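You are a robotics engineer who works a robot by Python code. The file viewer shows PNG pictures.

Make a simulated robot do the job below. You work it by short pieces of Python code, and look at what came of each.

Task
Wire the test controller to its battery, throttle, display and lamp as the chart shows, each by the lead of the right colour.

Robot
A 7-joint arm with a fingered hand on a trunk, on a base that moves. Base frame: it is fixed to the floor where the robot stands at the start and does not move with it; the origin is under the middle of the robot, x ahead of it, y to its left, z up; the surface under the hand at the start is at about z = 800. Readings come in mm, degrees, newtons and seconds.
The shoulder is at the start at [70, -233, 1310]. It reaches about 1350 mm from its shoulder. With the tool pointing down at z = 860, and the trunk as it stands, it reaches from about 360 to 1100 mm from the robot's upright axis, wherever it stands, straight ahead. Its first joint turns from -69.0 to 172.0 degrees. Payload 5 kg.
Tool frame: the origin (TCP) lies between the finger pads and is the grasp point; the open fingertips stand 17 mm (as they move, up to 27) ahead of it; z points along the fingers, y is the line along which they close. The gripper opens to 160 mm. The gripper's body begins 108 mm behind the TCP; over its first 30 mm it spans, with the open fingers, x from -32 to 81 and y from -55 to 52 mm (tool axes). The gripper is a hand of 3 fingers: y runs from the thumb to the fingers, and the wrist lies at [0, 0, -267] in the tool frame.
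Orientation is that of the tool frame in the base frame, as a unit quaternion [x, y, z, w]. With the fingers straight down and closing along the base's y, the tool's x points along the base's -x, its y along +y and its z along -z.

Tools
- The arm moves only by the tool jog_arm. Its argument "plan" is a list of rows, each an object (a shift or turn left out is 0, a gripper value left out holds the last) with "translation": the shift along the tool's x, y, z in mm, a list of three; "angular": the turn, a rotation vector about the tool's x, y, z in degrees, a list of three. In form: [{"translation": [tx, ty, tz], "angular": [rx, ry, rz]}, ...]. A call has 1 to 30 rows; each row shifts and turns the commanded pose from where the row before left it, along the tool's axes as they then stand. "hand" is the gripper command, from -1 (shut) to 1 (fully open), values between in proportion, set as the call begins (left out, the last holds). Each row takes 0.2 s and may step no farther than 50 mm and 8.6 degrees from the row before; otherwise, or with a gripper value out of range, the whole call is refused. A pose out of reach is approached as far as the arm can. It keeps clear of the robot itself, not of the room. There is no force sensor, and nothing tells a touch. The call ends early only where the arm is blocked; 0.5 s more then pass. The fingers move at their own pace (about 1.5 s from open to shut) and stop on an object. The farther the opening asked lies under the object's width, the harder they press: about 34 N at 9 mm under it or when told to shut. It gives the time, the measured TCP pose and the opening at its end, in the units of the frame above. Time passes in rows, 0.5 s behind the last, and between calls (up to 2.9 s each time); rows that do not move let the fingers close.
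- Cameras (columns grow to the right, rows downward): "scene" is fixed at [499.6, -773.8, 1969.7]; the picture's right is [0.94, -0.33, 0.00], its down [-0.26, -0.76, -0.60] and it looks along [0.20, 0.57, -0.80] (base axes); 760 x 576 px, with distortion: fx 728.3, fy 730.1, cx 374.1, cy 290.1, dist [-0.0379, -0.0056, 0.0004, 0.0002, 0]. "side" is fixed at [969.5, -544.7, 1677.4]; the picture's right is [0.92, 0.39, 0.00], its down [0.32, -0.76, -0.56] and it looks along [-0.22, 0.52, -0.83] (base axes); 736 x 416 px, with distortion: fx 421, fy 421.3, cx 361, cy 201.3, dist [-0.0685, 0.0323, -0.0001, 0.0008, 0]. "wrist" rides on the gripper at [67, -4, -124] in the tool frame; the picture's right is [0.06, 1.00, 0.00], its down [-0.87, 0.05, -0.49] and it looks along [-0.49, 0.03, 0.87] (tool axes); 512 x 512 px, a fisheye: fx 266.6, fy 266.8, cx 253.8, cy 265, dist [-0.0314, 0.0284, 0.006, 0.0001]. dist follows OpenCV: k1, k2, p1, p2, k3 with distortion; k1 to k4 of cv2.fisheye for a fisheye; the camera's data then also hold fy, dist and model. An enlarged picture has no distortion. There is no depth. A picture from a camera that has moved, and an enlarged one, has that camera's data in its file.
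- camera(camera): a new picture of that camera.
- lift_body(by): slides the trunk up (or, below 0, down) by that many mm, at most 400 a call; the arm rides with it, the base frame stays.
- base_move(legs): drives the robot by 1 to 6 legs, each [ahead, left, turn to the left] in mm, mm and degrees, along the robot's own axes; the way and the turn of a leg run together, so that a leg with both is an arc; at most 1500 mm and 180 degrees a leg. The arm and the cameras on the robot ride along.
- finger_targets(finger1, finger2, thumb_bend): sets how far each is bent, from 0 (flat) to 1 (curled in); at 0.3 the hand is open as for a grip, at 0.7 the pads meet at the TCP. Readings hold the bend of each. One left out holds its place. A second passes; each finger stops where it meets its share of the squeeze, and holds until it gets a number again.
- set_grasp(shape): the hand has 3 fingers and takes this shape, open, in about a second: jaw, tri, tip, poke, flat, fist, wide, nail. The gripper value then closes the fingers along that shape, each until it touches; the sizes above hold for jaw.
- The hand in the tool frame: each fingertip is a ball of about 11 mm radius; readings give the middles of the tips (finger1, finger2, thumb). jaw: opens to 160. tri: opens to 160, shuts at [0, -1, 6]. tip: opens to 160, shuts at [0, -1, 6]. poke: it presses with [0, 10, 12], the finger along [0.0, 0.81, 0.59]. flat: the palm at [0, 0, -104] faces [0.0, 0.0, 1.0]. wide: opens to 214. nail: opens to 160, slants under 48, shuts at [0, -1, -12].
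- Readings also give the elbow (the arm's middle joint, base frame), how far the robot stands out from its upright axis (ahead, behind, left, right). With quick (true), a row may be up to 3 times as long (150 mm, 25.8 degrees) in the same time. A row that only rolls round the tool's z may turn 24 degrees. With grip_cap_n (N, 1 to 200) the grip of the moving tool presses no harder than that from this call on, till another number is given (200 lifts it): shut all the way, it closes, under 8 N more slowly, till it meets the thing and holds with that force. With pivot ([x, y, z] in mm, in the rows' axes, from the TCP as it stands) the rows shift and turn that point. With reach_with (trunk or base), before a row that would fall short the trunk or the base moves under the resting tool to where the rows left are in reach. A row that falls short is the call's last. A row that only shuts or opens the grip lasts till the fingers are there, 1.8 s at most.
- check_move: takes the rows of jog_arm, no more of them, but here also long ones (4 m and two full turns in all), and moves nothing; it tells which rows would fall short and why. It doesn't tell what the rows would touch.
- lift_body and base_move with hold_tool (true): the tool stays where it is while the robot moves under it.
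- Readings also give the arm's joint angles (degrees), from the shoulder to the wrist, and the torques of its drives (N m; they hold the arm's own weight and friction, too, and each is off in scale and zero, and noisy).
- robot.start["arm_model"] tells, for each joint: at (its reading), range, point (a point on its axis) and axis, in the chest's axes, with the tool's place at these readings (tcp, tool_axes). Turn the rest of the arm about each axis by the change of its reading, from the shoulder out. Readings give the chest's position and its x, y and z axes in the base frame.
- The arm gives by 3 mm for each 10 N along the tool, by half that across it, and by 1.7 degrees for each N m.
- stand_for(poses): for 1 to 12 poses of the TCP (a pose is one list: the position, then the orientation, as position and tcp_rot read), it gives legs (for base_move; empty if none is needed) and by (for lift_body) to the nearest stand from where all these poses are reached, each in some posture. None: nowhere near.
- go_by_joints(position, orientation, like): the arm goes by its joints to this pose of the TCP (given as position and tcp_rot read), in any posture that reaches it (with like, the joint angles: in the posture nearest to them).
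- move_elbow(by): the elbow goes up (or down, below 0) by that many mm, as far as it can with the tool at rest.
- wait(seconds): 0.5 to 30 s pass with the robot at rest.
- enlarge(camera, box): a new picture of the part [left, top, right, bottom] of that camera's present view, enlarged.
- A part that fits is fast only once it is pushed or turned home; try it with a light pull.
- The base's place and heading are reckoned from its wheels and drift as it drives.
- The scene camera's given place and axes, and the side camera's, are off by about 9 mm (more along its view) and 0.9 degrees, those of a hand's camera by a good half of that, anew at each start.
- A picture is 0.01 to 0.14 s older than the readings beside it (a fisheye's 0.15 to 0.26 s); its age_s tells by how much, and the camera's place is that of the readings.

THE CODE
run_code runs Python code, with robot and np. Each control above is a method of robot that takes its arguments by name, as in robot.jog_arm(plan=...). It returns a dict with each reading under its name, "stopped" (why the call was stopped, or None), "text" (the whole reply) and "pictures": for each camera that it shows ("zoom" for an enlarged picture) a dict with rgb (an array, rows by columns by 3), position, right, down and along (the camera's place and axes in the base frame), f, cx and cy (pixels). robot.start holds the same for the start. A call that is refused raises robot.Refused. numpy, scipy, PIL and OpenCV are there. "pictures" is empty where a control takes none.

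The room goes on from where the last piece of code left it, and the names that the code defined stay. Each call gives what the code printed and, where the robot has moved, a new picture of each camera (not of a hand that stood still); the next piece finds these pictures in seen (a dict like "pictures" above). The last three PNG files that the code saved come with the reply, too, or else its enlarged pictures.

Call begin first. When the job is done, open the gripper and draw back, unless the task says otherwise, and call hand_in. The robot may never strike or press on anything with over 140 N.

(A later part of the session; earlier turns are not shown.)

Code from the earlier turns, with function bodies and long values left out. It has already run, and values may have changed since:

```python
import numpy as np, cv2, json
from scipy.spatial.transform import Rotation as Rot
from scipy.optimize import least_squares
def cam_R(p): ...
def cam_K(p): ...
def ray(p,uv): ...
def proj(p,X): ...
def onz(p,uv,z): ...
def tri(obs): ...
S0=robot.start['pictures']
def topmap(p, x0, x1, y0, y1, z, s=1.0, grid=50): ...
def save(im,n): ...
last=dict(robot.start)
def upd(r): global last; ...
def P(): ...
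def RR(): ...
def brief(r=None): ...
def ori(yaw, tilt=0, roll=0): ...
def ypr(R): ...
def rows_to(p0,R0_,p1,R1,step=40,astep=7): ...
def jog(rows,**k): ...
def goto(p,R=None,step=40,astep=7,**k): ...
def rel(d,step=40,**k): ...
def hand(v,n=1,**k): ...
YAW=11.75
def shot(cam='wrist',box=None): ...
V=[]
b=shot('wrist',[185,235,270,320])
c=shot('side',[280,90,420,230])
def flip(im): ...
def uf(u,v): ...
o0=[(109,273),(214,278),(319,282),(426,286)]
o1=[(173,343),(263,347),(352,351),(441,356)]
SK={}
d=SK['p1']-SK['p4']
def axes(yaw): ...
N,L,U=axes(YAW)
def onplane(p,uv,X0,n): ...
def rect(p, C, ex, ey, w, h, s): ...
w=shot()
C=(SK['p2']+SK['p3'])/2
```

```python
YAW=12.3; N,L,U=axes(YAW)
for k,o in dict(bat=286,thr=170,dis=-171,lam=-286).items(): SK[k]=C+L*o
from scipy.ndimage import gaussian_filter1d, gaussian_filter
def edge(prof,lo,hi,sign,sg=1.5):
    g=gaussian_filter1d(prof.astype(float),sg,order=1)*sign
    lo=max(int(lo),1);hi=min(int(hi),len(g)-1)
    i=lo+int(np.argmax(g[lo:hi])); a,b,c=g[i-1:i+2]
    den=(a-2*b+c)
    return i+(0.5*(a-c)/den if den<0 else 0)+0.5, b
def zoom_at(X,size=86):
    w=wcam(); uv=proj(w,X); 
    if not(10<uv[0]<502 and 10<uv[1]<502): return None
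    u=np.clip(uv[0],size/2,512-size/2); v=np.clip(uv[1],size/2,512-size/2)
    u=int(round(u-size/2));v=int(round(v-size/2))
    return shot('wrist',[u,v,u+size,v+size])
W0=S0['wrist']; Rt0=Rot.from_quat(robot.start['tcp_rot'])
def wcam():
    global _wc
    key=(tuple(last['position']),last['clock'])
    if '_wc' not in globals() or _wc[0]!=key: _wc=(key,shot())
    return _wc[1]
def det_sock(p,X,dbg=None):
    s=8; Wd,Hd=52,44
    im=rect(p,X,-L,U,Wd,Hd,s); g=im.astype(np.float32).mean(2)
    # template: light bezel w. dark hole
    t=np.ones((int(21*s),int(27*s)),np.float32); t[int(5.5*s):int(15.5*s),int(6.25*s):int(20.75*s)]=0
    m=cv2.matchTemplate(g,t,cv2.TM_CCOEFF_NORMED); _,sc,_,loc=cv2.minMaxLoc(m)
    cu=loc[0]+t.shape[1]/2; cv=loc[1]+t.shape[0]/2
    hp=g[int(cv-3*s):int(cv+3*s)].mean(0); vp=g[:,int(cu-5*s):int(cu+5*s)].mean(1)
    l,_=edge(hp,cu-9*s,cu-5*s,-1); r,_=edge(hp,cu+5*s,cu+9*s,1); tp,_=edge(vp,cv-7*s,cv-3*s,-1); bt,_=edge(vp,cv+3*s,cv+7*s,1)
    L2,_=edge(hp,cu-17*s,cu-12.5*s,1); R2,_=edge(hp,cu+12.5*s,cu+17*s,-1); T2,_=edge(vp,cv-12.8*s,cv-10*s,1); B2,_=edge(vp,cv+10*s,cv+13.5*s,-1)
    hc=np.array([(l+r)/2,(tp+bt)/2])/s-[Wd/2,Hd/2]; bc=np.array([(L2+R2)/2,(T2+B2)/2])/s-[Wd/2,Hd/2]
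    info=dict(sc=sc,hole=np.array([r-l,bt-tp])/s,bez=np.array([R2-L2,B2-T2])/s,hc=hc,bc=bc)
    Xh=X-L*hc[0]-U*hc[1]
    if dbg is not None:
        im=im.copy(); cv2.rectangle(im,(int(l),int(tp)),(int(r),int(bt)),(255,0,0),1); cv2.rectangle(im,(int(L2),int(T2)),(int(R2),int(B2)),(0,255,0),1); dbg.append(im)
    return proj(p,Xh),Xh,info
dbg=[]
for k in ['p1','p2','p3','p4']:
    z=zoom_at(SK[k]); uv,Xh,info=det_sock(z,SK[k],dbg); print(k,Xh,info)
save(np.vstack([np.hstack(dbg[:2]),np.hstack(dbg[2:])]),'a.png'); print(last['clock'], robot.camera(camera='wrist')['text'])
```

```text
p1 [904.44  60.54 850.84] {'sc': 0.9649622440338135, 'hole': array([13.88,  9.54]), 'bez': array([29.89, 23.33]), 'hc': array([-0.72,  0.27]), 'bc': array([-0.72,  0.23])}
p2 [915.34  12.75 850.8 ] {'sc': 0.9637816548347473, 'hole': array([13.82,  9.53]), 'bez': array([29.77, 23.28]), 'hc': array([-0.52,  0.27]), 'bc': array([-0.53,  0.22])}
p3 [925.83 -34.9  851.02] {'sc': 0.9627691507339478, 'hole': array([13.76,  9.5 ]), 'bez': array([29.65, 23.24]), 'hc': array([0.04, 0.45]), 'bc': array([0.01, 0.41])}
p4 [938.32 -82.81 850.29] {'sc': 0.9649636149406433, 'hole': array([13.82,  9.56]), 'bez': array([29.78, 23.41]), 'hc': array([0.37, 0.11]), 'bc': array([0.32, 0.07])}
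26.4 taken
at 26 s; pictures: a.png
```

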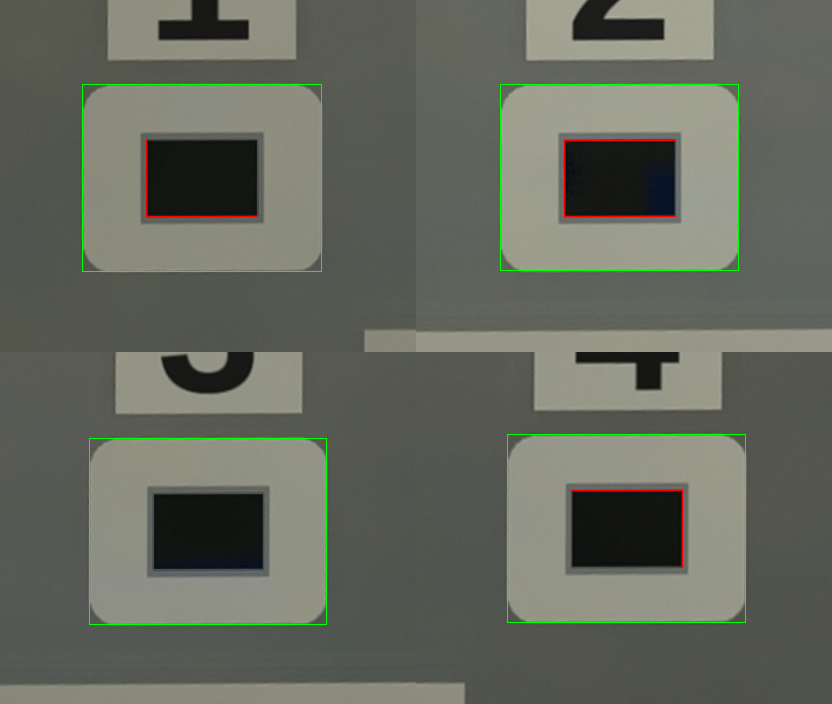

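```python
C0=C.copy(); C0[2]=0
def T(a,b,z): return C0+N*a+L*b+U*z
def toT(X): X=np.array(X)-C0; return np.stack([X@N,X@L,X[...,2]],-1)
OBS=[]
def observe():
    w=wcam(); o=dict(cam=w,tcp=P(),R=RR(),pts={},chest=last['chest axes'])
    for k,X in SK.items():
        uv=proj(w,X)
        if np.hypot(*(uv-256))>200 or np.linalg.norm(X-w['position'])>420: continue
        z=zoom_at(X)
        if z is None: continue
        try: uv,Xh,info=det_sock(z,X)
        except Exception as e: continue
        if info['sc']>0.9 and np.abs(info['hc']-info['bc']).max()<0.3 and abs(info['bez'][0]-29.7)<1.2:
            o['pts'][k]=(ray(z,uv)@cam_R(z).T,info)
    OBS.append(o); print(len(OBS),toT(P()).round(1),ypr(RR()).round(1),list(o['pts']))
observe()
for a,b,z,yw,ti,ro in [(-110,0,940,0,0,0),(-130,-60,930,35,10,0),(-130,70,930,-35,10,0),(-120,170,910,0,30,0),(-120,280,910,0,30,0),(-130,230,940,25,5,0),(-130,290,930,-30,15,0)]:
    r=goto(T(a,b,z),ori(YAW+yw,ti,ro))
    if r['stopped']: break
    upd(robot.wait(seconds=0.5)); observe()
save(last['pictures'].get('x',wcam())['rgb'],'a.png')
```

```text
1 [-99.2  31.7 899.8] [11.6 34.8 -0.3] ['p1', 'p2', 'p3', 'p4']
2 [-110.8    0.   941.6] [12.3  0.3  0.2] ['p1', 'p2', 'p3', 'p4']
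3 [-128.4  -60.1  930.5] [47.2 10.1 -0. ] ['p1', 'p2', 'p3', 'p4']
4 [-132.3   70.4  928.1] [-22.2   9.8  -0.1] ['p1', 'p2', 'p3', 'p4', 'dis']
5 [-119.9  169.8  911.6] [11.9 30.3 -0.1] ['p1', 'thr']
6 [-120.8  279.   910.4] [12.5 29.9 -0.5] ['bat', 'thr']
7 [-128.7  229.6  939.3] [37.5  4.9  0.3] ['p1', 'bat', 'thr']
8 [-128.7  290.1  930.1] [-17.7  14.7   0.2] ['bat', 'thr']
at 43 s; pictures: scene, wrist, side, a.png
```

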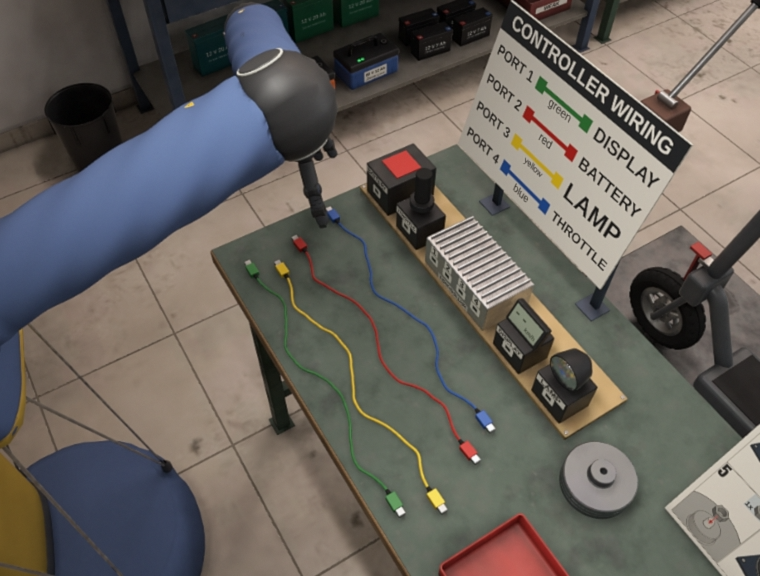

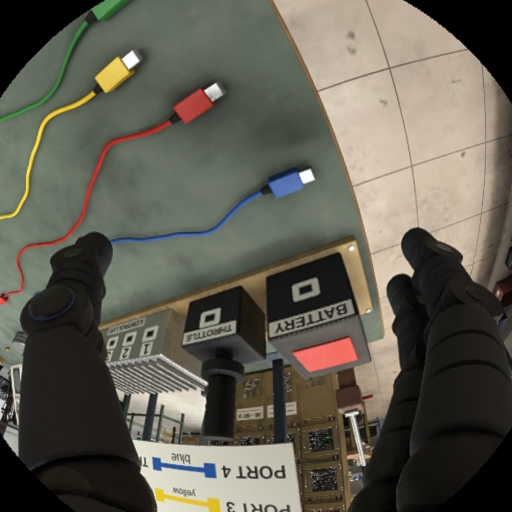

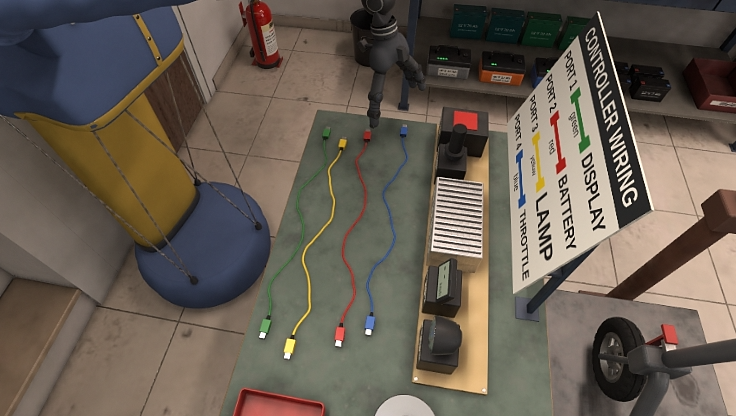

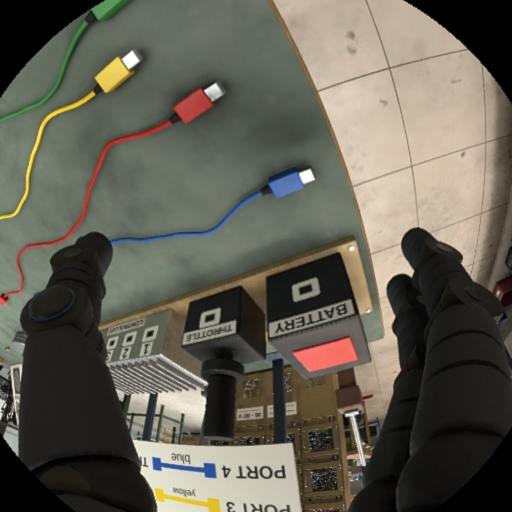

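```python
for a,b,z,yw,ti,ro in [(-130,110,920,0,25,15),(-130,0,920,0,25,-15),(-90,-40,890,0,45,0),(-120,-170,910,0,30,0),(-130,-220,940,25,5,0),(-120,-280,910,0,30,0),(-130,-220,930,-30,15,0),(-130,-100,930,-15,0,0)]:
    r=goto(T(a,b,z),ori(YAW+yw,ti,ro))
    if r['stopped']: break
    upd(robot.wait(seconds=0.5)); observe()
# nominal mount from the given data
Ms=[];ts=[]
for o in OBS:
    Rc=Rot.from_matrix(cam_R(o['cam']).T); Ms.append(o['R'].inv()*Rc); ts.append(o['R'].inv().apply(o['cam']['position']-o['tcp']))
Mn=Rot.concatenate(Ms).mean(); print(np.array(ts)); print(np.array([np.degrees((Mn.inv()*m).as_rotvec()) for m in Ms]))
```

```text
9 [-133.4  108.9  920.3] [12.2 25.  14.8] ['p1', 'p2', 'thr']
10 [-128.6    2.4  920.2] [ 12.2  25.3 -14.8] ['p1', 'p2', 'p3', 'p4', 'dis']
11 [-89.5 -40.8 889.9] [12.6 44.9 -0.3] ['p1', 'p2', 'p3', 'p4']
12 [-121.4 -170.3  908.8] [12.3 30.2  0.2] ['dis', 'lam']
13 [-127.4 -220.7  942.6] [37.3  4.6  0.1] ['dis', 'lam']
14 [-122.6 -280.1  908.5] [12.2 30.1  0. ] ['dis', 'lam']
15 [-128.7 -219.2  930.1] [-17.8  15.3  -0.3] ['dis', 'lam']
16 [-130.4  -97.1  931.5] [-2.6 -0.2  0.5] ['p3', 'p4', 'dis', 'lam']
[[  66.55   -3.36 -123.93]
 [  65.95   -5.04 -123.11]
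 [  66.15   -3.39 -123.04]
 [  67.39   -3.85 -124.73]
 [  66.75   -3.72 -125.04]
 [  66.37   -4.35 -125.52]
 [  66.23   -3.34 -123.37]
 [  68.55   -3.75 -124.03]
 [  66.26   -2.95 -124.71]
 [  65.57   -3.53 -123.5 ]
 [  67.96   -3.49 -122.06]
 [  66.34   -4.88 -123.14]
 [  66.68   -2.88 -124.  ]
 [  67.34   -3.23 -123.39]
 [  66.78   -4.09 -123.56]
 [  66.68   -3.57 -123.75]]
[[-0.03 -0.04  0.03]
 [ 0.03  0.02  0.03]
 [ 0.13  0.07 -0.01]
 [-0.    0.03 -0.11]
 [-0.    0.08 -0.1 ]
 [-0.05  0.21  0.07]
 [-0.06 -0.05 -0.01]
 [-0.02 -0.02  0.09]
 [ 0.05 -0.09 -0.  ]
 [-0.05  0.02 -0.08]
 [-0.03 -0.09  0.02]
 [ 0.01 -0.    0.07]
 [ 0.01  0.01 -0.04]
 [ 0.12 -0.2  -0.03]
 [ 0.06  0.01  0.12]
 [-0.16  0.04 -0.05]]
at 59 s; pictures: scene, wrist, side, 163_zoom.png, 164_zoom.png, 165_zoom.png
```

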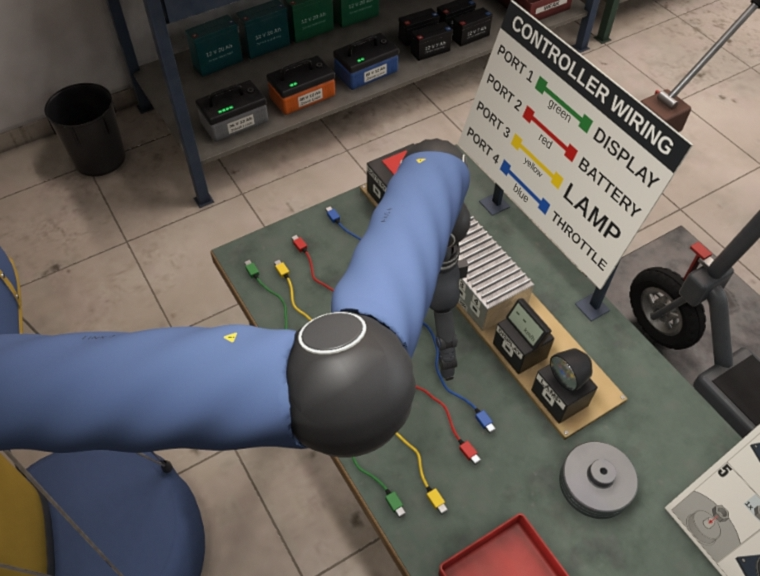

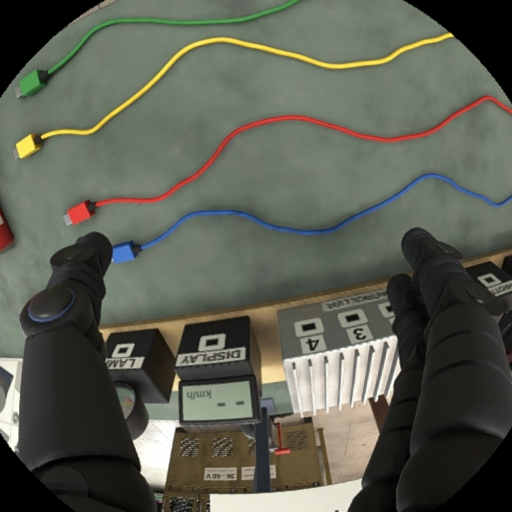

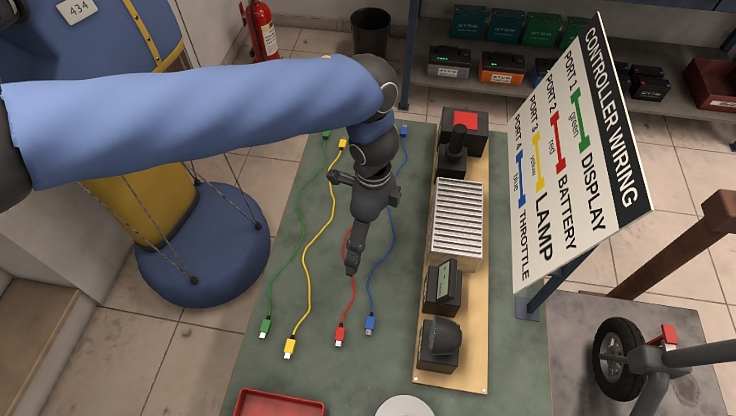

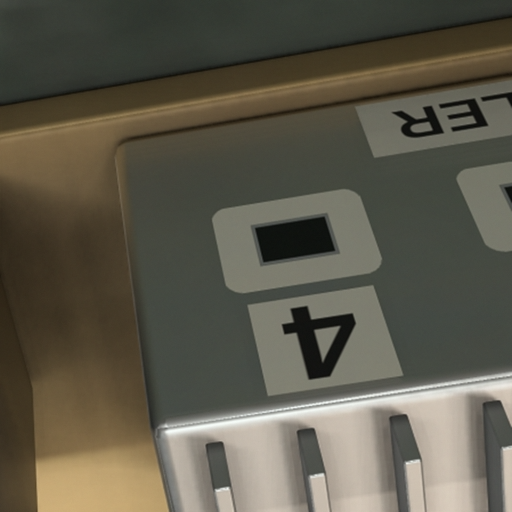

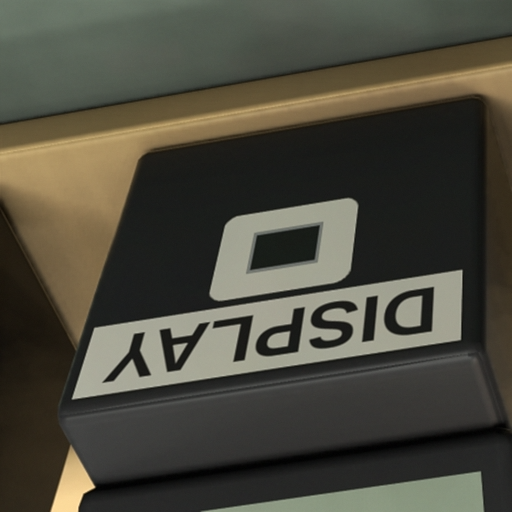

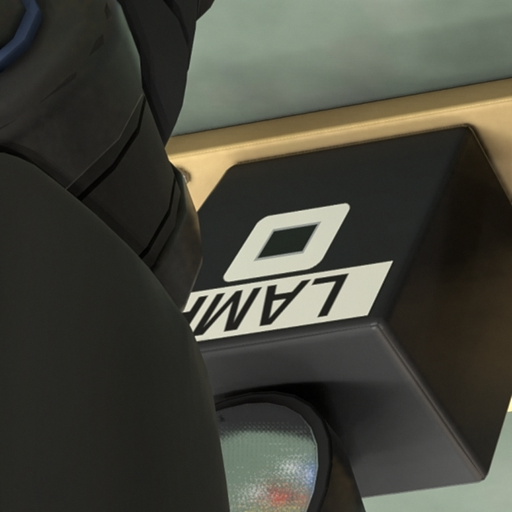

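```python
keys=list(SK)
def ba(use='cam',sp=0.5,sr=0.1,verbose=True):
    def camp(o):
        if use=='cam': return np.array(o['cam']['position']),Rot.from_matrix(cam_R(o['cam']).T)
        return o['tcp']+o['R'].apply(tn),o['R']*Mn
    base=[camp(o) for o in OBS]
    def f(x,parts=False):
        dr=Rot.from_rotvec(np.radians(x[:3])); dt=x[3:6]; Xs=x[6:30].reshape(8,3); E=x[30:].reshape(-1,6)
        res=[]
        for (p0,Rc),o,e in zip(base,OBS,E):
            p=p0+Rc.apply(dt)+e[:3]; R=Rot.from_rotvec(np.radians(e[3:]))*Rc*dr
            for k,(d,info) in o['pts'].items():
                v=R.inv().apply(Xs[keys.index(k)]-p); v/=np.linalg.norm(v)
                res+=list((v-d)/0.0004)
        if parts: return np.array(res),E
        return np.r_[res,(E[:,:3]/sp).ravel(),(E[:,3:]/sr).ravel(),x[:3]/0.6,x[3:6]/5]
    x0=np.r_[np.zeros(6),np.array([SK[k] for k in keys]).ravel(),np.zeros(6*len(OBS))]
    s=least_squares(f,x0); x=s.x; res,E=f(x,True)
    cov=np.linalg.inv(s.jac.T@s.jac)
    if verbose:
        print(use,'cost',s.cost*2,'rms',res.std(),'dr',x[:3],'dt',x[3:6],'sd',np.sqrt(np.diag(cov))[:6]); print('E rms',np.sqrt((E**2).mean(0)))
        for k,X in zip(keys,x[6:30].reshape(8,3)): print(k,X,toT(X))
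    return x,E
tn=np.mean(ts,0); print(tn)
xa,Ea=ba('cam'); xb,Eb=ba('tcp'); print(Ea)
```

```text
[  66.72   -3.71 -123.81]
cam cost 60.95399150858911 rms 0.2521383494496362 dr [-0.07  0.18 -0.  ] dt [-1.56 -2.88 12.21] sd [0.11 0.09 0.06 0.7  0.63 0.59]
E rms [0.36 0.43 0.35 0.06 0.05 0.07]
p1 [900.13  56.6  849.96] [ -5.57  70.72 849.96]
p2 [910.41  11.79 849.95] [ -5.07  24.74 849.95]
p3 [920.76 -32.99 849.84] [ -4.5  -21.22 849.84]
p4 [931.21 -77.8  849.7 ] [ -3.83 -67.22 849.7 ]
bat [851.83 267.14 849.96] [ -7.92 286.71 849.96]
thr [877.04 154.97 850.29] [ -7.18 171.74 850.29]
dis [ 954.32 -176.62  849.24] [  -2.3  -168.69  849.24]
lam [ 980.69 -289.52  848.73] [  -0.59 -284.63  848.73]
tcp cost 52.15186588778591 rms 0.24166041401695335 dr [-0.17  0.02 -0.1 ] dt [-1.59 -3.15 12.38] sd [0.11 0.09 0.06 0.7  0.63 0.59]
E rms [0.44 0.28 0.33 0.04 0.06 0.05]
p1 [899.91  55.8  850.41] [ -5.96  69.98 850.41]
p2 [910.3   11.12 850.39] [ -5.32  24.11 850.39]
p3 [920.76 -33.63 850.3 ] [ -4.64 -21.84 850.3 ]
p4 [931.26 -78.45 850.21] [ -3.93 -67.87 850.21]
bat [851.85 265.82 849.92] [ -8.17 285.42 849.92]
thr [877.29 153.92 850.33] [ -7.15 170.67 850.33]
dis [ 954.23 -177.21  850.01] [  -2.52 -169.25  850.01]
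lam [ 980.22 -289.86  850.06] [  -1.12 -284.86  850.06]
[[-1.05  0.17  0.    0.01  0.08  0.  ]
 [ 0.06  0.64 -0.1   0.04 -0.01  0.12]
 [ 0.33 -0.17  0.05 -0.   -0.04 -0.07]
 [ 0.24 -0.06 -0.18  0.05  0.01 -0.01]
 [ 0.23 -0.33 -0.29  0.    0.03 -0.06]
 [ 0.55  0.14 -0.29 -0.04 -0.01  0.07]
 [-0.09  0.06  0.92  0.05 -0.1  -0.01]
 [-0.13  0.09 -0.06 -0.01  0.02  0.03]
 [-0.15  0.08 -0.21  0.01  0.05  0.02]
 [-0.07 -0.29 -0.53 -0.02  0.1   0.01]
 [ 0.44  0.04  0.54  0.04 -0.1  -0.02]
 [-0.38  1.06 -0.03  0.09  0.04  0.17]
 [ 0.15 -0.35 -0.34 -0.06  0.02 -0.06]
 [ 0.04  0.12  0.38  0.05 -0.06  0.01]
 [-0.02 -0.23  0.15 -0.06 -0.03 -0.01]
 [-0.15 -0.96 -0.03 -0.15  0.02 -0.09]]
at 59 s; pictures: none, as the robot has not moved
```

```python
xm=(xa[:30]+xb[:30])/2
DR=Rot.from_rotvec(np.radians(xm[:3])); DT=xm[3:6]
for k,X in zip(keys,xm[6:30].reshape(8,3)): SK[k]=X.copy()
YAW=13.03; N,L,U=axes(YAW); C0=np.mean([SK[k] for k in ['p1','p2','p3','p4']],0); C0[2]=0
for k in keys: print(k,toT(SK[k]))
MC=Mn*DR; TC=tn+Mn.apply(DT)   # camera in the tool frame
print(TC,MC.as_matrix().T)
def fix(p):
    # corrected wrist camera: mean of both pose readings; also gives the best tool pose
    Rc=Rot.from_matrix(cam_R(p).T); Rt=Rc*Mn.inv(); pt=np.array(p['position'])-Rt.apply(tn)
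    Rt=Rot.concatenate([Rt,p['R']]).mean(); pt=(pt+p['tcp'])/2
    q=dict(p); M=(Rt*MC).as_matrix().T
    q.update(position=pt+Rt.apply(TC),right=M[0],down=M[1],along=M[2],tcp=pt,R=Rt,fixed=True); return q
_shot0=shot
def shot(cam='wrist',box=None):
    p=_shot0(cam,box)
    return fix(p) if cam=='wrist' else p
del _wc
def intool(p):
    q=dict(p); M=MC.as_matrix().T; q.update(position=TC.copy(),right=M[0],down=M[1],along=M[2]); return q
PB=np.array([877,-278,810.])
PV=[]
for d,yw,ti in [((-25,0,75),YAW,0),((0,35,70),YAW-70,10),((-70,0,45),YAW,35)]:
    r=goto(PB+d+np.array([0,0,15]),ori(yw,ti)); upd(robot.wait(seconds=0.5)); brief()
    PV.append(zoom_at(PB,110))
save(np.hstack([p['rgb'] for p in PV]),'a.png')
```

```text
p1 [ -0.03  68.93 850.18]
p2 [ -0.05  23.   850.17]
p3 [ -0.01 -22.96 850.07]
p4 [  0.09 -68.97 849.95]
bat [  0.44 284.66 849.94]
thr [ -0.15 169.8  850.31]
dis [   0.27 -170.42  849.63]
lam [   0.35 -286.2   849.39]
[  63.21   -5.07 -111.62] [[ 0.06  1.   -0.  ]
 [-0.87  0.05 -0.49]
 [-0.49  0.03  0.87]]
t 60.4 pos [853.5, -279.3, 899.1] ypr [13.09  0.1  -0.13] w 159.2 bend [0.3, 0.3, 0.3] tips [[14.5, 90.1, 6.3], [-15.0, 89.8, 6.5], [-0.6, -92.6, 4.4]] stop None
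t 64.3 pos [875.5, -246.2, 894.9] ypr [-56.77   9.7   -0.1 ] w 158.9 bend [0.3, 0.3, 0.3] tips [[15.4, 90.0, 7.3], [-15.7, 91.0, 5.7], [-0.6, -92.6, 4.4]] stop None
t 67.5 pos [806.7, -275.9, 869.4] ypr [13.06 35.11 -0.52] w 159.0 bend [0.3, 0.3, 0.3] tips [[15.8, 91.2, 6.0], [-15.7, 91.0, 5.7], [-0.6, -92.6, 4.4]] stop None
at 68 s; pictures: scene, wrist, side, a.png
```

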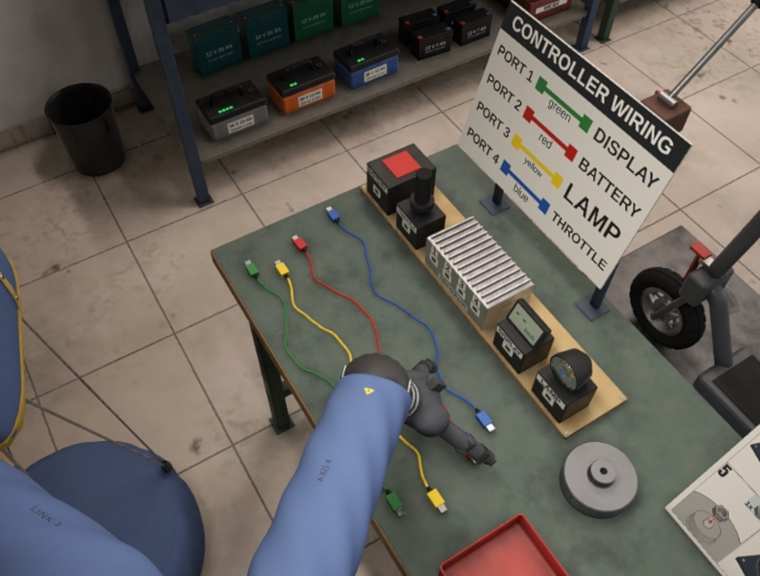

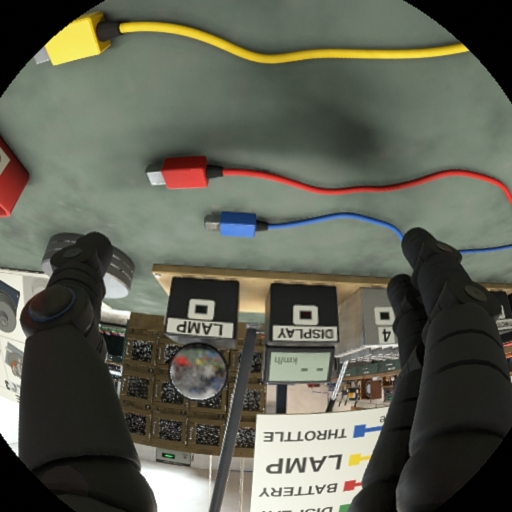

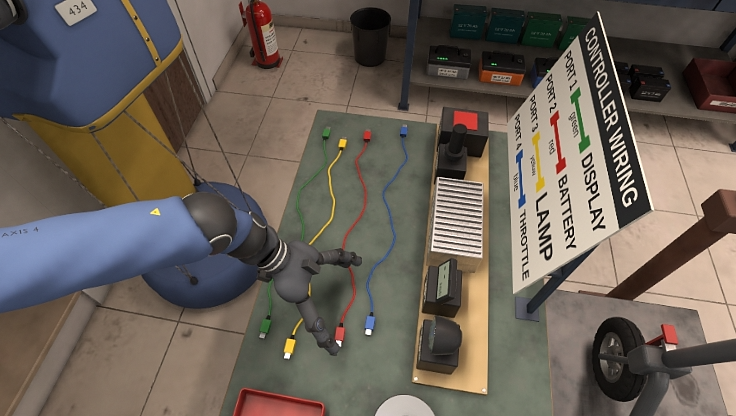

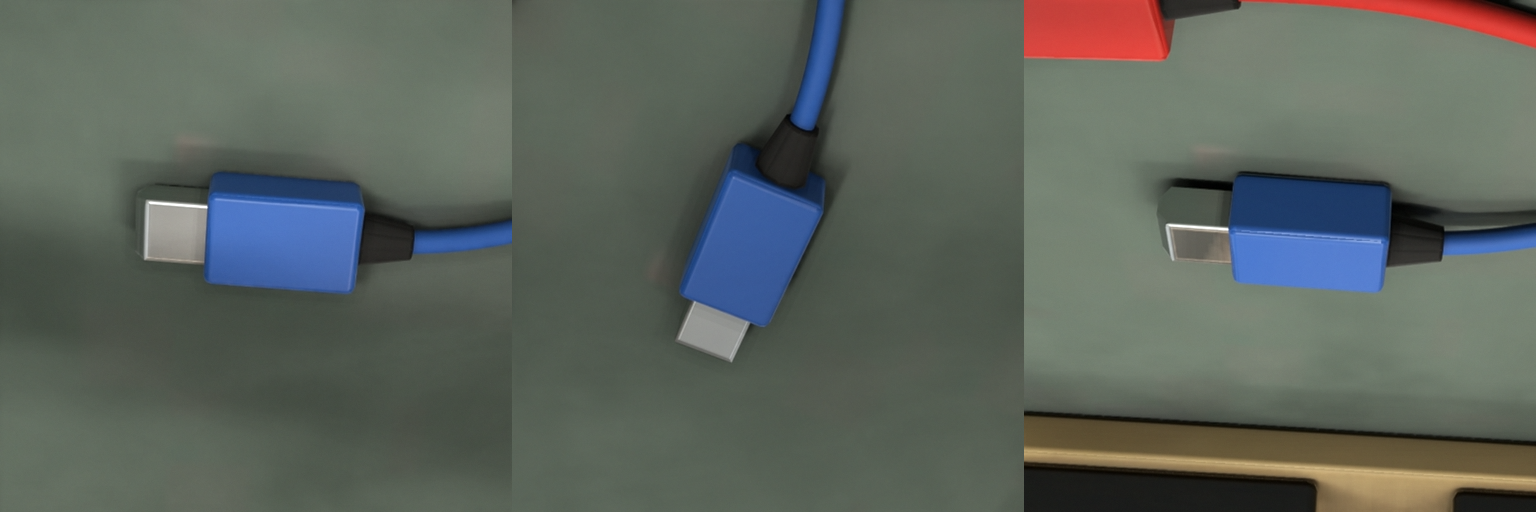

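```python
def cmask(rgb,col):
    f=cv2.GaussianBlur(rgb,(0,0),0.8).astype(np.float32)+4; r,g,b=f[...,0],f[...,1],f[...,2]
    if col=='b': s=(b-np.maximum(r,g))/b; m=s>0.16
    elif col=='r': s=(r-np.maximum(g,b))/r; m=s>0.30
    elif col=='y': s=(np.minimum(r,g*1.15)-b)/r; m=(s>0.40)&(g>0.6*r)&(r>g*0.98)
    elif col=='g': s=(g-np.maximum(r,b))/g; m=s>0.22
    return (m&(f.max(2)>30)).astype(np.uint8)
def body_mask(p,col,X,op=None):
    m=cmask(p['rgb'],col); sc=p['f']/np.linalg.norm(X-p['position'])
    k=max(3,int(1.0*sc))|1
    m=cv2.morphologyEx(m,cv2.MORPH_CLOSE,np.ones((3,3),np.uint8))
    m2=cv2.morphologyEx(m,cv2.MORPH_OPEN,cv2.getStructuringElement(cv2.MORPH_ELLIPSE,(k,k)))
    n,lab,st,cen=cv2.connectedComponentsWithStats(m2); uv=proj(p,X)
    dt=cv2.distanceTransform(m2,cv2.DIST_L2,3)
    c=[i for i in range(1,n) if dt[lab==i].max()>3.8*sc]
    i=min(c,key=lambda i:np.linalg.norm(cen[i]-uv))
    return (lab==i).astype(np.uint8)
SG=np.array([[a,b,c] for a in(-1,1) for b in(-1,1) for c in(-1,1)],float)
TH=np.radians(np.arange(0,360,5)); DD=np.c_[np.cos(TH),np.sin(TH)]
def supp_model(p,c,R,dims,r,D=DD):
    X=c+R.apply(SG*(np.array(dims)/2-r)); uv=proj(p,X); dep=(X-p['position'])@p['along']
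    off=(uv-[p['cx'],p['cy']])/p['f']
    return (uv@D.T+(r*p['f']/dep)[:,None]*np.sqrt(1+(off@D.T)**2)).max(0)
def supp_mask(m):
    cs,_=cv2.findContours(m,cv2.RETR_EXTERNAL,cv2.CHAIN_APPROX_NONE); pts=np.vstack(cs)[:,0].astype(float)
    return (pts@DD.T).max(0)+0.3
ms=[body_mask(p,'b',PB) for p in PV]; hs=[supp_mask(m) for m in ms]
def f(x):
    R=Rot.from_euler('ZYX',[x[3],x[4],0],degrees=True); e=x[9:].reshape(-1,3)
    return np.r_[np.concatenate([supp_model(p,x[:3]+ee,R,x[5:8],x[8])-h for p,h,ee in zip(PV,hs,e)]),e.ravel()/0.4*3]
s=least_squares(f,np.r_[PB,-77,0,30,20,14,1.2,np.zeros(9)],loss='soft_l1'); print(s.x,np.abs(s.fun).mean())
xb_=s.x
def drawbox(im,p,c,R,dims,col=(255,255,0)):
    X=c+R.apply(SG*np.array(dims)/2); uv=proj(p,X)
    for i in range(8):
        for j in range(i):
            if np.abs(SG[i]-SG[j]).sum()==2: cv2.line(im,tuple(np.round(uv[i]*16).astype(int)),tuple(np.round(uv[j]*16).astype(int)),col,1,cv2.LINE_AA,4)
R=Rot.from_euler('ZYX',[xb_[3],xb_[4],0],degrees=True)
out=[]
for p,ee in zip(PV,xb_[9:].reshape(-1,3)):
    im=p['rgb'].copy(); c=xb_[:3]+ee; drawbox(im,p,c,R,xb_[5:8]); drawbox(im,p,c+R.apply([xb_[5]/2+6.5,0,0]),R,[13,12,8],(255,0,0)); out.append(cv2.resize(im[106:406,106:406] if p is not PV[1] else im[90:390,90:390],None,fx=1.8,fy=1.8,interpolation=cv2.INTER_CUBIC))
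save(np.hstack(out),'a.png')
```

```text
[ 870.6  -275.2   805.98  -78.09   -0.27   28.33   18.16   13.38    1.94    0.26    0.39    0.18   -0.03   -1.34   -0.01   -0.12    0.01   -0.14] 0.3212442528338118
at 68 s; pictures: a.png
```

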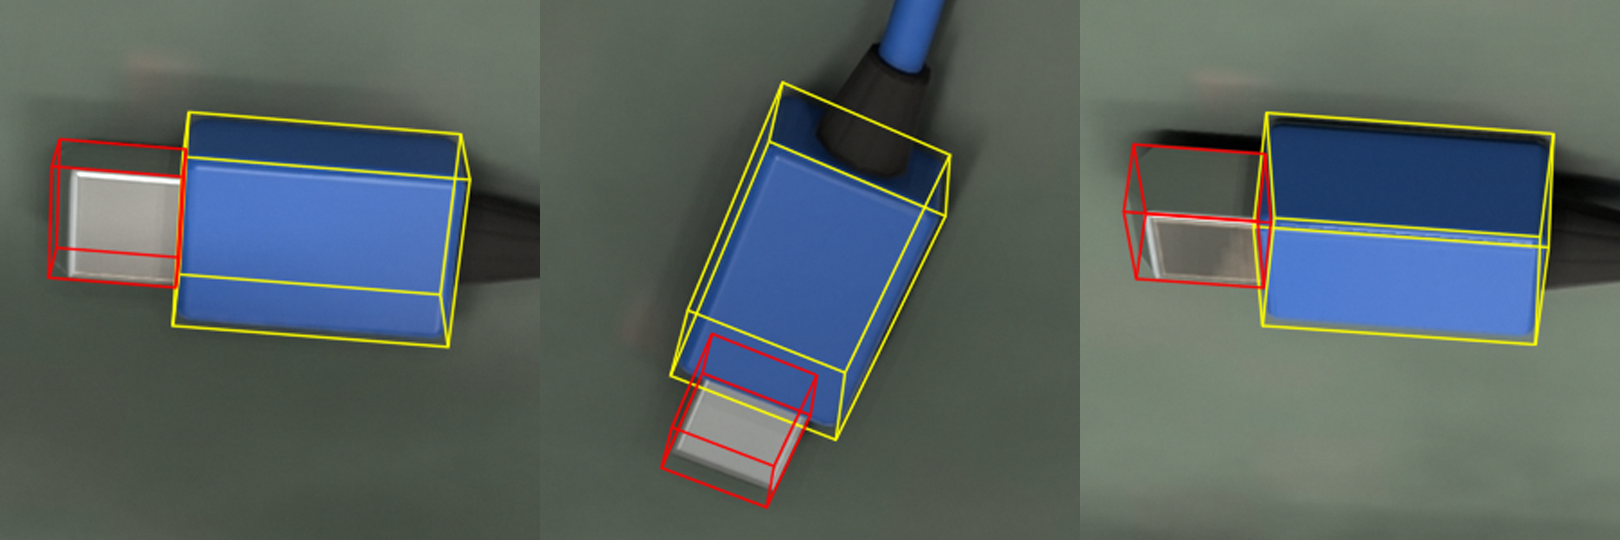

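```python
goto([800,-270,980],ori(YAW,0))
def ft(**k): return upd(robot.finger_targets(**k))
ims=[]
ex,ey,ez=np.eye(3)
def handview(x=0):
    w=intool(shot()); im=rect(w,np.array([x,0,-40.]),ey,-ez,240,160,3)
    for y in range(-100,101,20):
        cv2.line(im,((y+120)*3,0),((y+120)*3,480),(255,255,0) if y==0 else (120,120,120),1); cv2.putText(im,str(y),((y+120)*3+2,12),0,0.4,(255,255,0),1)
    for z in range(-100,41,20):
        cv2.line(im,(0,(z+120)*3),(720,(z+120)*3),(120,120,120),1); cv2.putText(im,str(z),(2,(z+120)*3-2),0,0.4,(255,255,0),1)
    return im
for b1 in [0.0,0.1,0.2,0.45,0.55,0.85,1.0]:
    ft(finger1=b1); ft(finger1=b1); print(b1,last['bend'],last['fingertips'])
ft(finger1=0.3); ft(finger1=0.3)
ft(finger1=0.5,finger2=0.655,thumb_bend=0.655); ft(finger1=0.5,finger2=0.655,thumb_bend=0.655); brief()
save(handview(0),'a.png'); z=shot('wrist',[160,190,360,390]); save(z['rgb'],'b.png')
uv=proj(S0['side'],P()+[0,0,50]); save(shot('side',[uv[0]-80,uv[1]-60,uv[0]+80,uv[1]+60])['rgb'],'c.png')
```

```text
0.0 [0.0, 0.3, 0.21] [[14.9, 125.5, -16.7], [-15.7, 91.0, 5.7], [-0.6, -92.6, 4.4]]
0.1 [0.1, 0.3, 0.22] [[15.4, 116.5, -8.5], [-15.7, 91.0, 5.7], [-0.6, -92.6, 4.4]]
0.2 [0.2, 0.3, 0.26] [[14.6, 102.4, -0.3], [-15.7, 91.0, 5.7], [-0.6, -92.6, 4.4]]
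0.45 [0.45, 0.3, 0.31] [[14.5, 60.6, 5.5], [-15.7, 91.0, 5.7], [-0.6, -92.6, 4.4]]
0.55 [0.55, 0.3, 0.31] [[14.5, 41.0, 6.2], [-15.7, 91.0, 5.7], [-0.6, -92.6, 4.4]]
0.85 [0.85, 0.3, 0.32] [[14.9, -16.2, -19.9], [-15.7, 91.0, 5.7], [-0.6, -92.6, 4.4]]
1.0 [1.0, 0.3, 0.3] [[14.4, -25.6, -54.0], [-15.7, 91.0, 5.7], [-0.6, -92.6, 4.4]]
t 88.3 pos [802.1, -269.8, 980.8] ypr [13.21 -0.    0.  ] w 59.9 bend [0.5, 0.65, 0.65] tips [[15.2, 51.4, 7.1], [-15.1, 20.0, 5.5], [0.0, -21.8, 4.6]] stop None
at 88 s; pictures: scene, wrist, side, a.png, b.png, c.png
```

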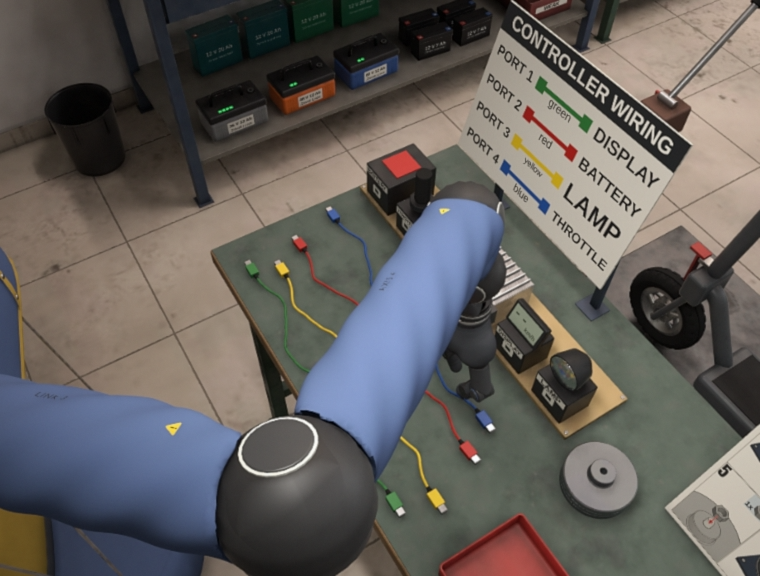

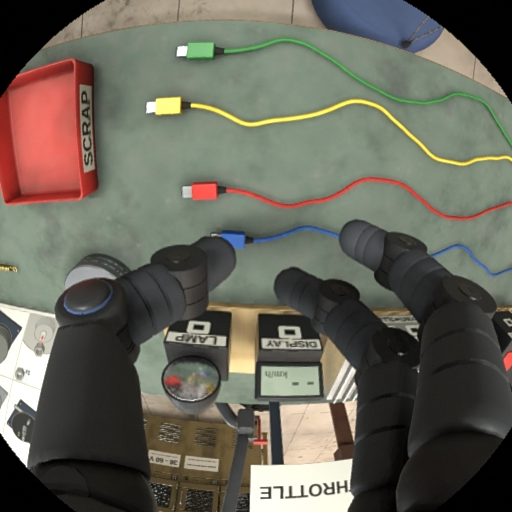

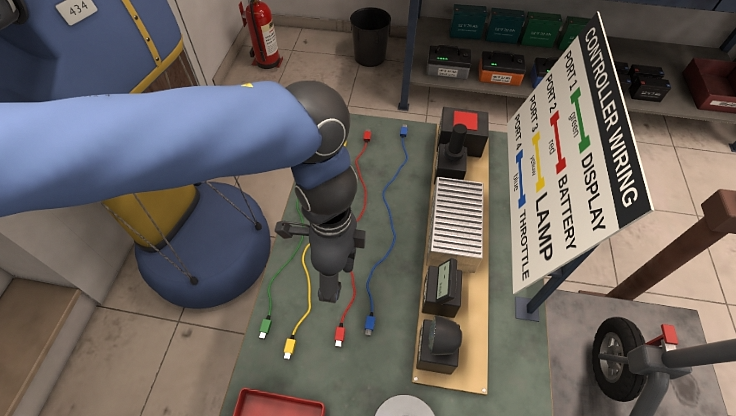

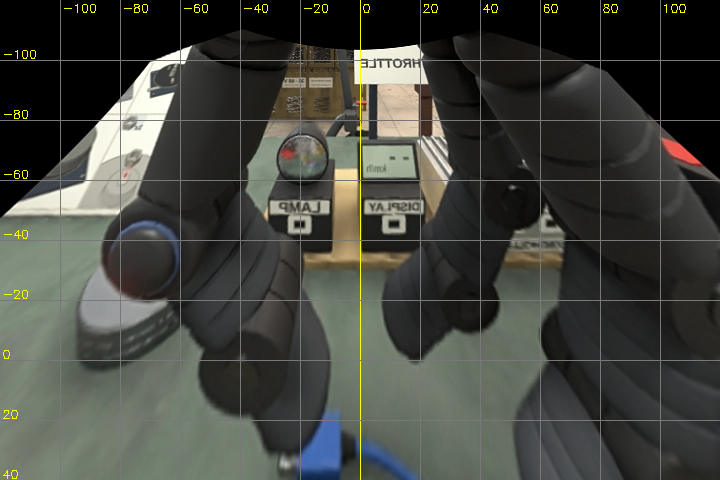

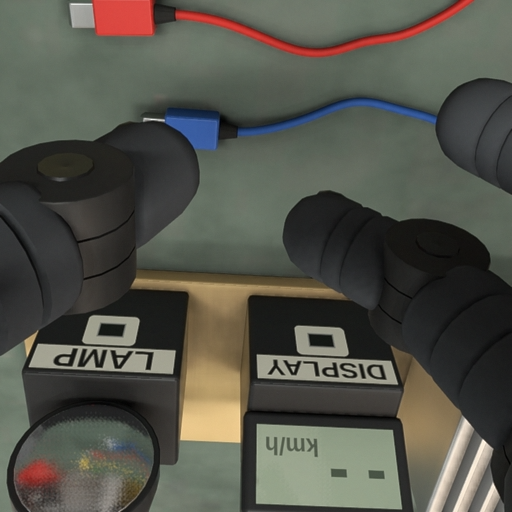

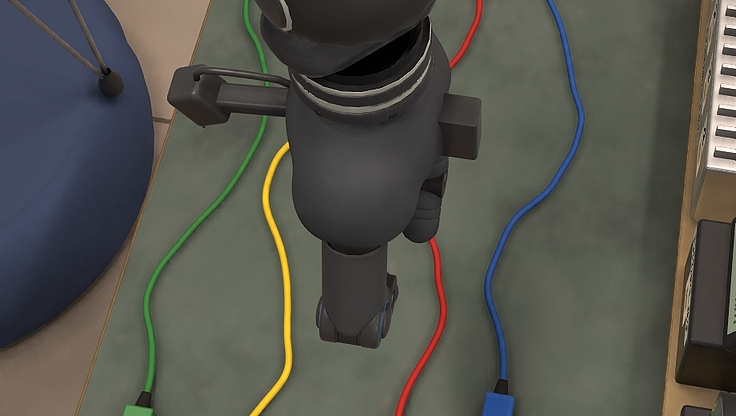

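```python
goto(T(-90,-10,900),ori(YAW,15)); hand(1); upd(robot.wait(seconds=0.5))
def vis_pos(ks=('p1','p2','p3','p4')):
    A=np.zeros((3,3));b=np.zeros(3)
    for k in ks:
        z=zoom_at(SK[k]); uv,Xh,info=det_sock(z,SK[k]); d=ray(z,uv); M=np.eye(3)-np.outer(d,d); A+=M; b+=M@SK[k]
    c=np.linalg.solve(A,b); return c-z['R'].apply(TC),z,uv,Xh
def tj(d): return jog([{'translation':[float(v) for v in RR().inv().apply(d)],'angular':[0,0,0]}])
for d in [0*N,0*N,0*N,0*N,0.5*L,0.5*L,1*L,-2*L,1*U,-1*U,2*N,0*N]:
    tj(d); c,z,uv,Xh=vis_pos(('p1','p4'))
    print(toT(d+C0),'read',toT(P()),'mix',toT(z['tcp']),'vis',toT(c),'px',ray(intool(z),uv)*200,ypr(z['R']))
save(z['rgb'],'a.png')
```

```text
[0. 0. 0.] read [-89.97 -10.03 903.9 ] mix [-89.65 -10.31 903.12] vis [-89.94 -10.82 902.57] px [-115.53  -44.67  157.02] [12.91 15.03 -0.03]
[0. 0. 0.] read [-90.07 -10.01 903.9 ] mix [-89.7  -10.3  903.12] vis [-89.94 -10.84 902.57] px [-115.54  -44.65  157.03] [12.91 15.03 -0.03]
[0. 0. 0.] read [-89.97 -10.03 903.9 ] mix [-89.65 -10.31 903.12] vis [-89.93 -10.83 902.56] px [-115.53  -44.66  157.03] [12.91 15.03 -0.03]
[0. 0. 0.] read [-90.04  -9.91 903.9 ] mix [-89.69 -10.25 903.12] vis [-89.95 -10.81 902.58] px [-115.53  -44.67  157.03] [12.91 15.03 -0.03]
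[0.  0.5 0. ] read [-91.04  -9.78 902.2 ] mix [-90.66 -10.07 902.55] vis [-90.11 -10.35 902.35] px [-115.62  -44.96  156.88] [12.86 15.08 -0.04]
[0.  0.5 0. ] read [-90.63  -9.36 901.7 ] mix [-90.27  -9.69 902.04] vis [-90.48  -9.67 902.01] px [-115.89  -45.5   156.52] [12.86 15.07 -0.04]
[0. 1. 0.] read [-89.65  -9.08 901.8 ] mix [-89.82  -9.11 901.72] vis [-90.35  -8.74 901.22] px [-116.19  -46.4   156.04] [12.86 15.03  0.  ]
[ 0. -2.  0.] read [-88.64 -12.29 901.  ] mix [-89.1  -11.04 901.99] vis [-89.74  -8.66 901.65] px [-115.65  -46.46  156.42] [12.87 15.05 -0.04]
[0. 0. 1.] read [-90.83 -11.98 901.  ] mix [-90.28 -11.04 901.39] vis [-89.6  -10.39 901.45] px [-115.94  -45.1   156.6 ] [12.83 15.02 -0.01]
[ 0.  0. -1.] read [-90.38 -11.37 901.8 ] mix [-90.79 -11.22 901.76] vis [-89.72 -11.05 902.04] px [-115.72  -44.45  156.95] [12.83 15.06 -0.04]
[2. 0. 0.] read [-88.01  -9.56 900.9 ] mix [-88.18  -9.86 900.66] vis [-88.69 -10.63 901.13] px [-115.67  -45.08  156.81] [12.88 15.06 -0.08]
[0. 0. 0.] read [-87.99  -9.46 900.9 ] mix [-88.14  -9.78 900.67] vis [-88.7  -10.13 900.65] px [-115.87  -45.53  156.53] [12.88 15.06 -0.08]
at 97 s; pictures: scene, wrist, side, a.png
```

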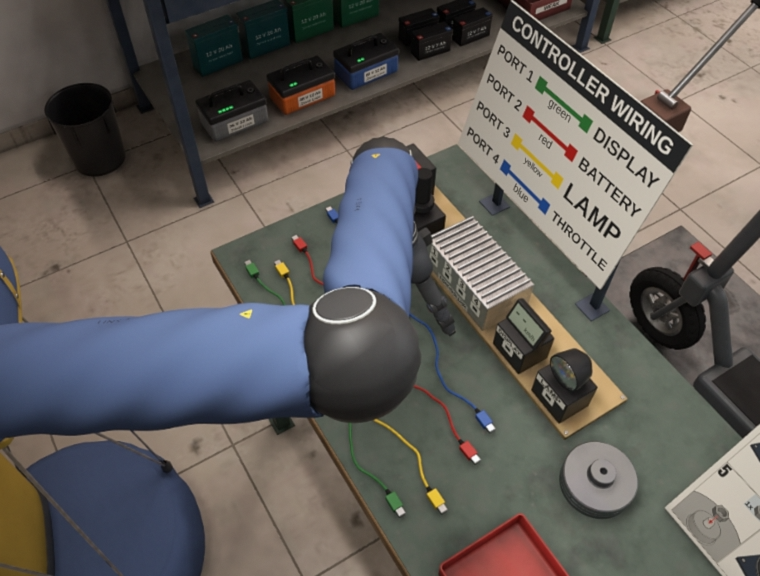

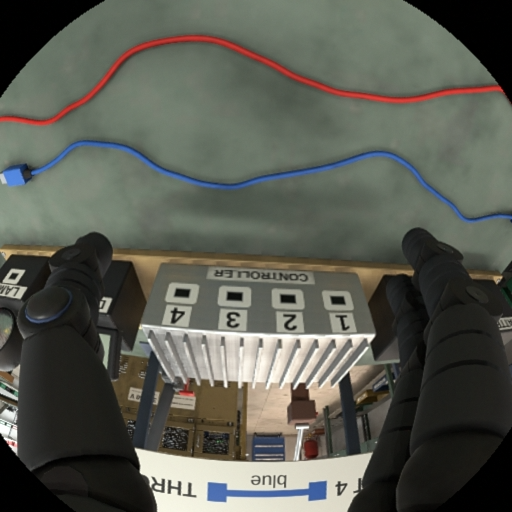

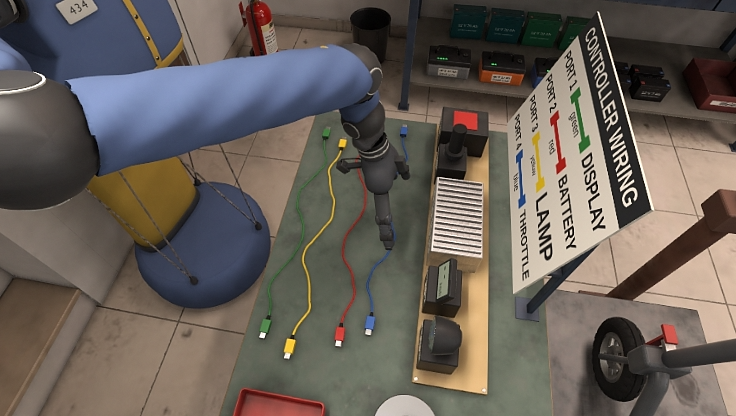

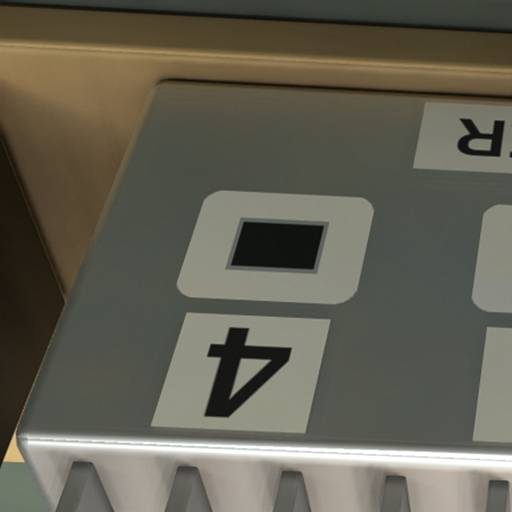

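```python
def W(s=1.0): return upd(robot.wait(seconds=s))
for d in [0*N,1*L,-1*L,-2*L,2*L,1*U,-1*U,2*N,-2*N,10*N,-10*N,-10*U,10*U]:
    tj(d); W(0.8); c,z,uv,Xh=vis_pos(('p1','p4'))
    print(toT(d+C0),'read',toT(P()),'mix',toT(z['tcp']),'vis',toT(c),ypr(z['R']))
W(3); c,z,uv,Xh=vis_pos(('p1','p4')); print(toT(c))
save(z['rgb'][::4,::4].copy(),'a.png')
```

```text
[0. 0. 0.] read [-87.91  -9.58 901.  ] mix [-88.1   -9.84 900.78] vis [-88.54 -10.16 900.7 ] [12.88 15.07 -0.08]
[0. 1. 0.] read [-87.86  -9.8  900.3 ] mix [-88.38 -10.11 900.53] vis [-88.63  -9.13 900.8 ] [12.86 15.1  -0.03]
[-0. -1.  0.] read [-88.77 -10.61 901.  ] mix [-88.33 -10.44 900.93] vis [-88.61  -9.67 900.45] [12.81 15.04 -0.04]
[ 0. -2.  0.] read [-88.66 -12.79 899.1 ] mix [-88.34 -12.62 900.08] vis [-88.35 -11.8  899.98] [12.9  15.07 -0.08]
[-0.  2.  0.] read [-89.32  -9.87 901.  ] mix [-88.81  -9.94 900.44] vis [-88.23 -10.22 899.66] [12.91 15.07 -0.06]
[0. 0. 1.] read [-89.29  -9.77 901.4 ] mix [-88.95  -9.44 901.44] vis [-88.53  -9.52 901.3 ] [12.9  15.01 -0.04]
[ 0.  0. -1.] read [-87.99  -9.46 900.7 ] mix [-88.06  -9.13 900.89] vis [-87.95  -9.26 900.87] [12.9  15.01 -0.04]
[2. 0. 0.] read [-87.01 -10.1  902.  ] mix [-86.71 -10.35 901.79] vis [-86.8   -9.46 900.48] [12.85 15.07 -0.08]
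[-2. -0.  0.] read [-88.65 -10.54 900.7 ] mix [-88.81 -10.2  901.09] vis [-88.59  -9.72 900.59] [12.83 15.04  0.01]
[10.  0.  0.] read [-77.54 -10.44 901.1 ] mix [-78.15  -9.83 901.08] vis [-77.43  -9.66 900.55] [12.84 15.07 -0.03]
[-10.  -0.   0.] read [-89.05 -10.04 899.6 ] mix [-88.3   -9.4  900.23] vis [-87.92 -10.16 900.31] [12.85 15.1  -0.05]
[  0.   0. -10.] read [-88.23 -10.94 891.5 ] mix [-88.17 -10.45 891.97] vis [-87.8  -10.67 891.04] [12.88 15.09 -0.02]
[ 0.  0. 10.] read [-87.3  -11.36 900.6 ] mix [-87.66 -12.03 900.91] vis [-87.38 -10.59 900.78] [12.83 15.05 -0.03]
[-87.33 -10.61 900.72]
at 118 s; pictures: scene, wrist, side, a.png
```

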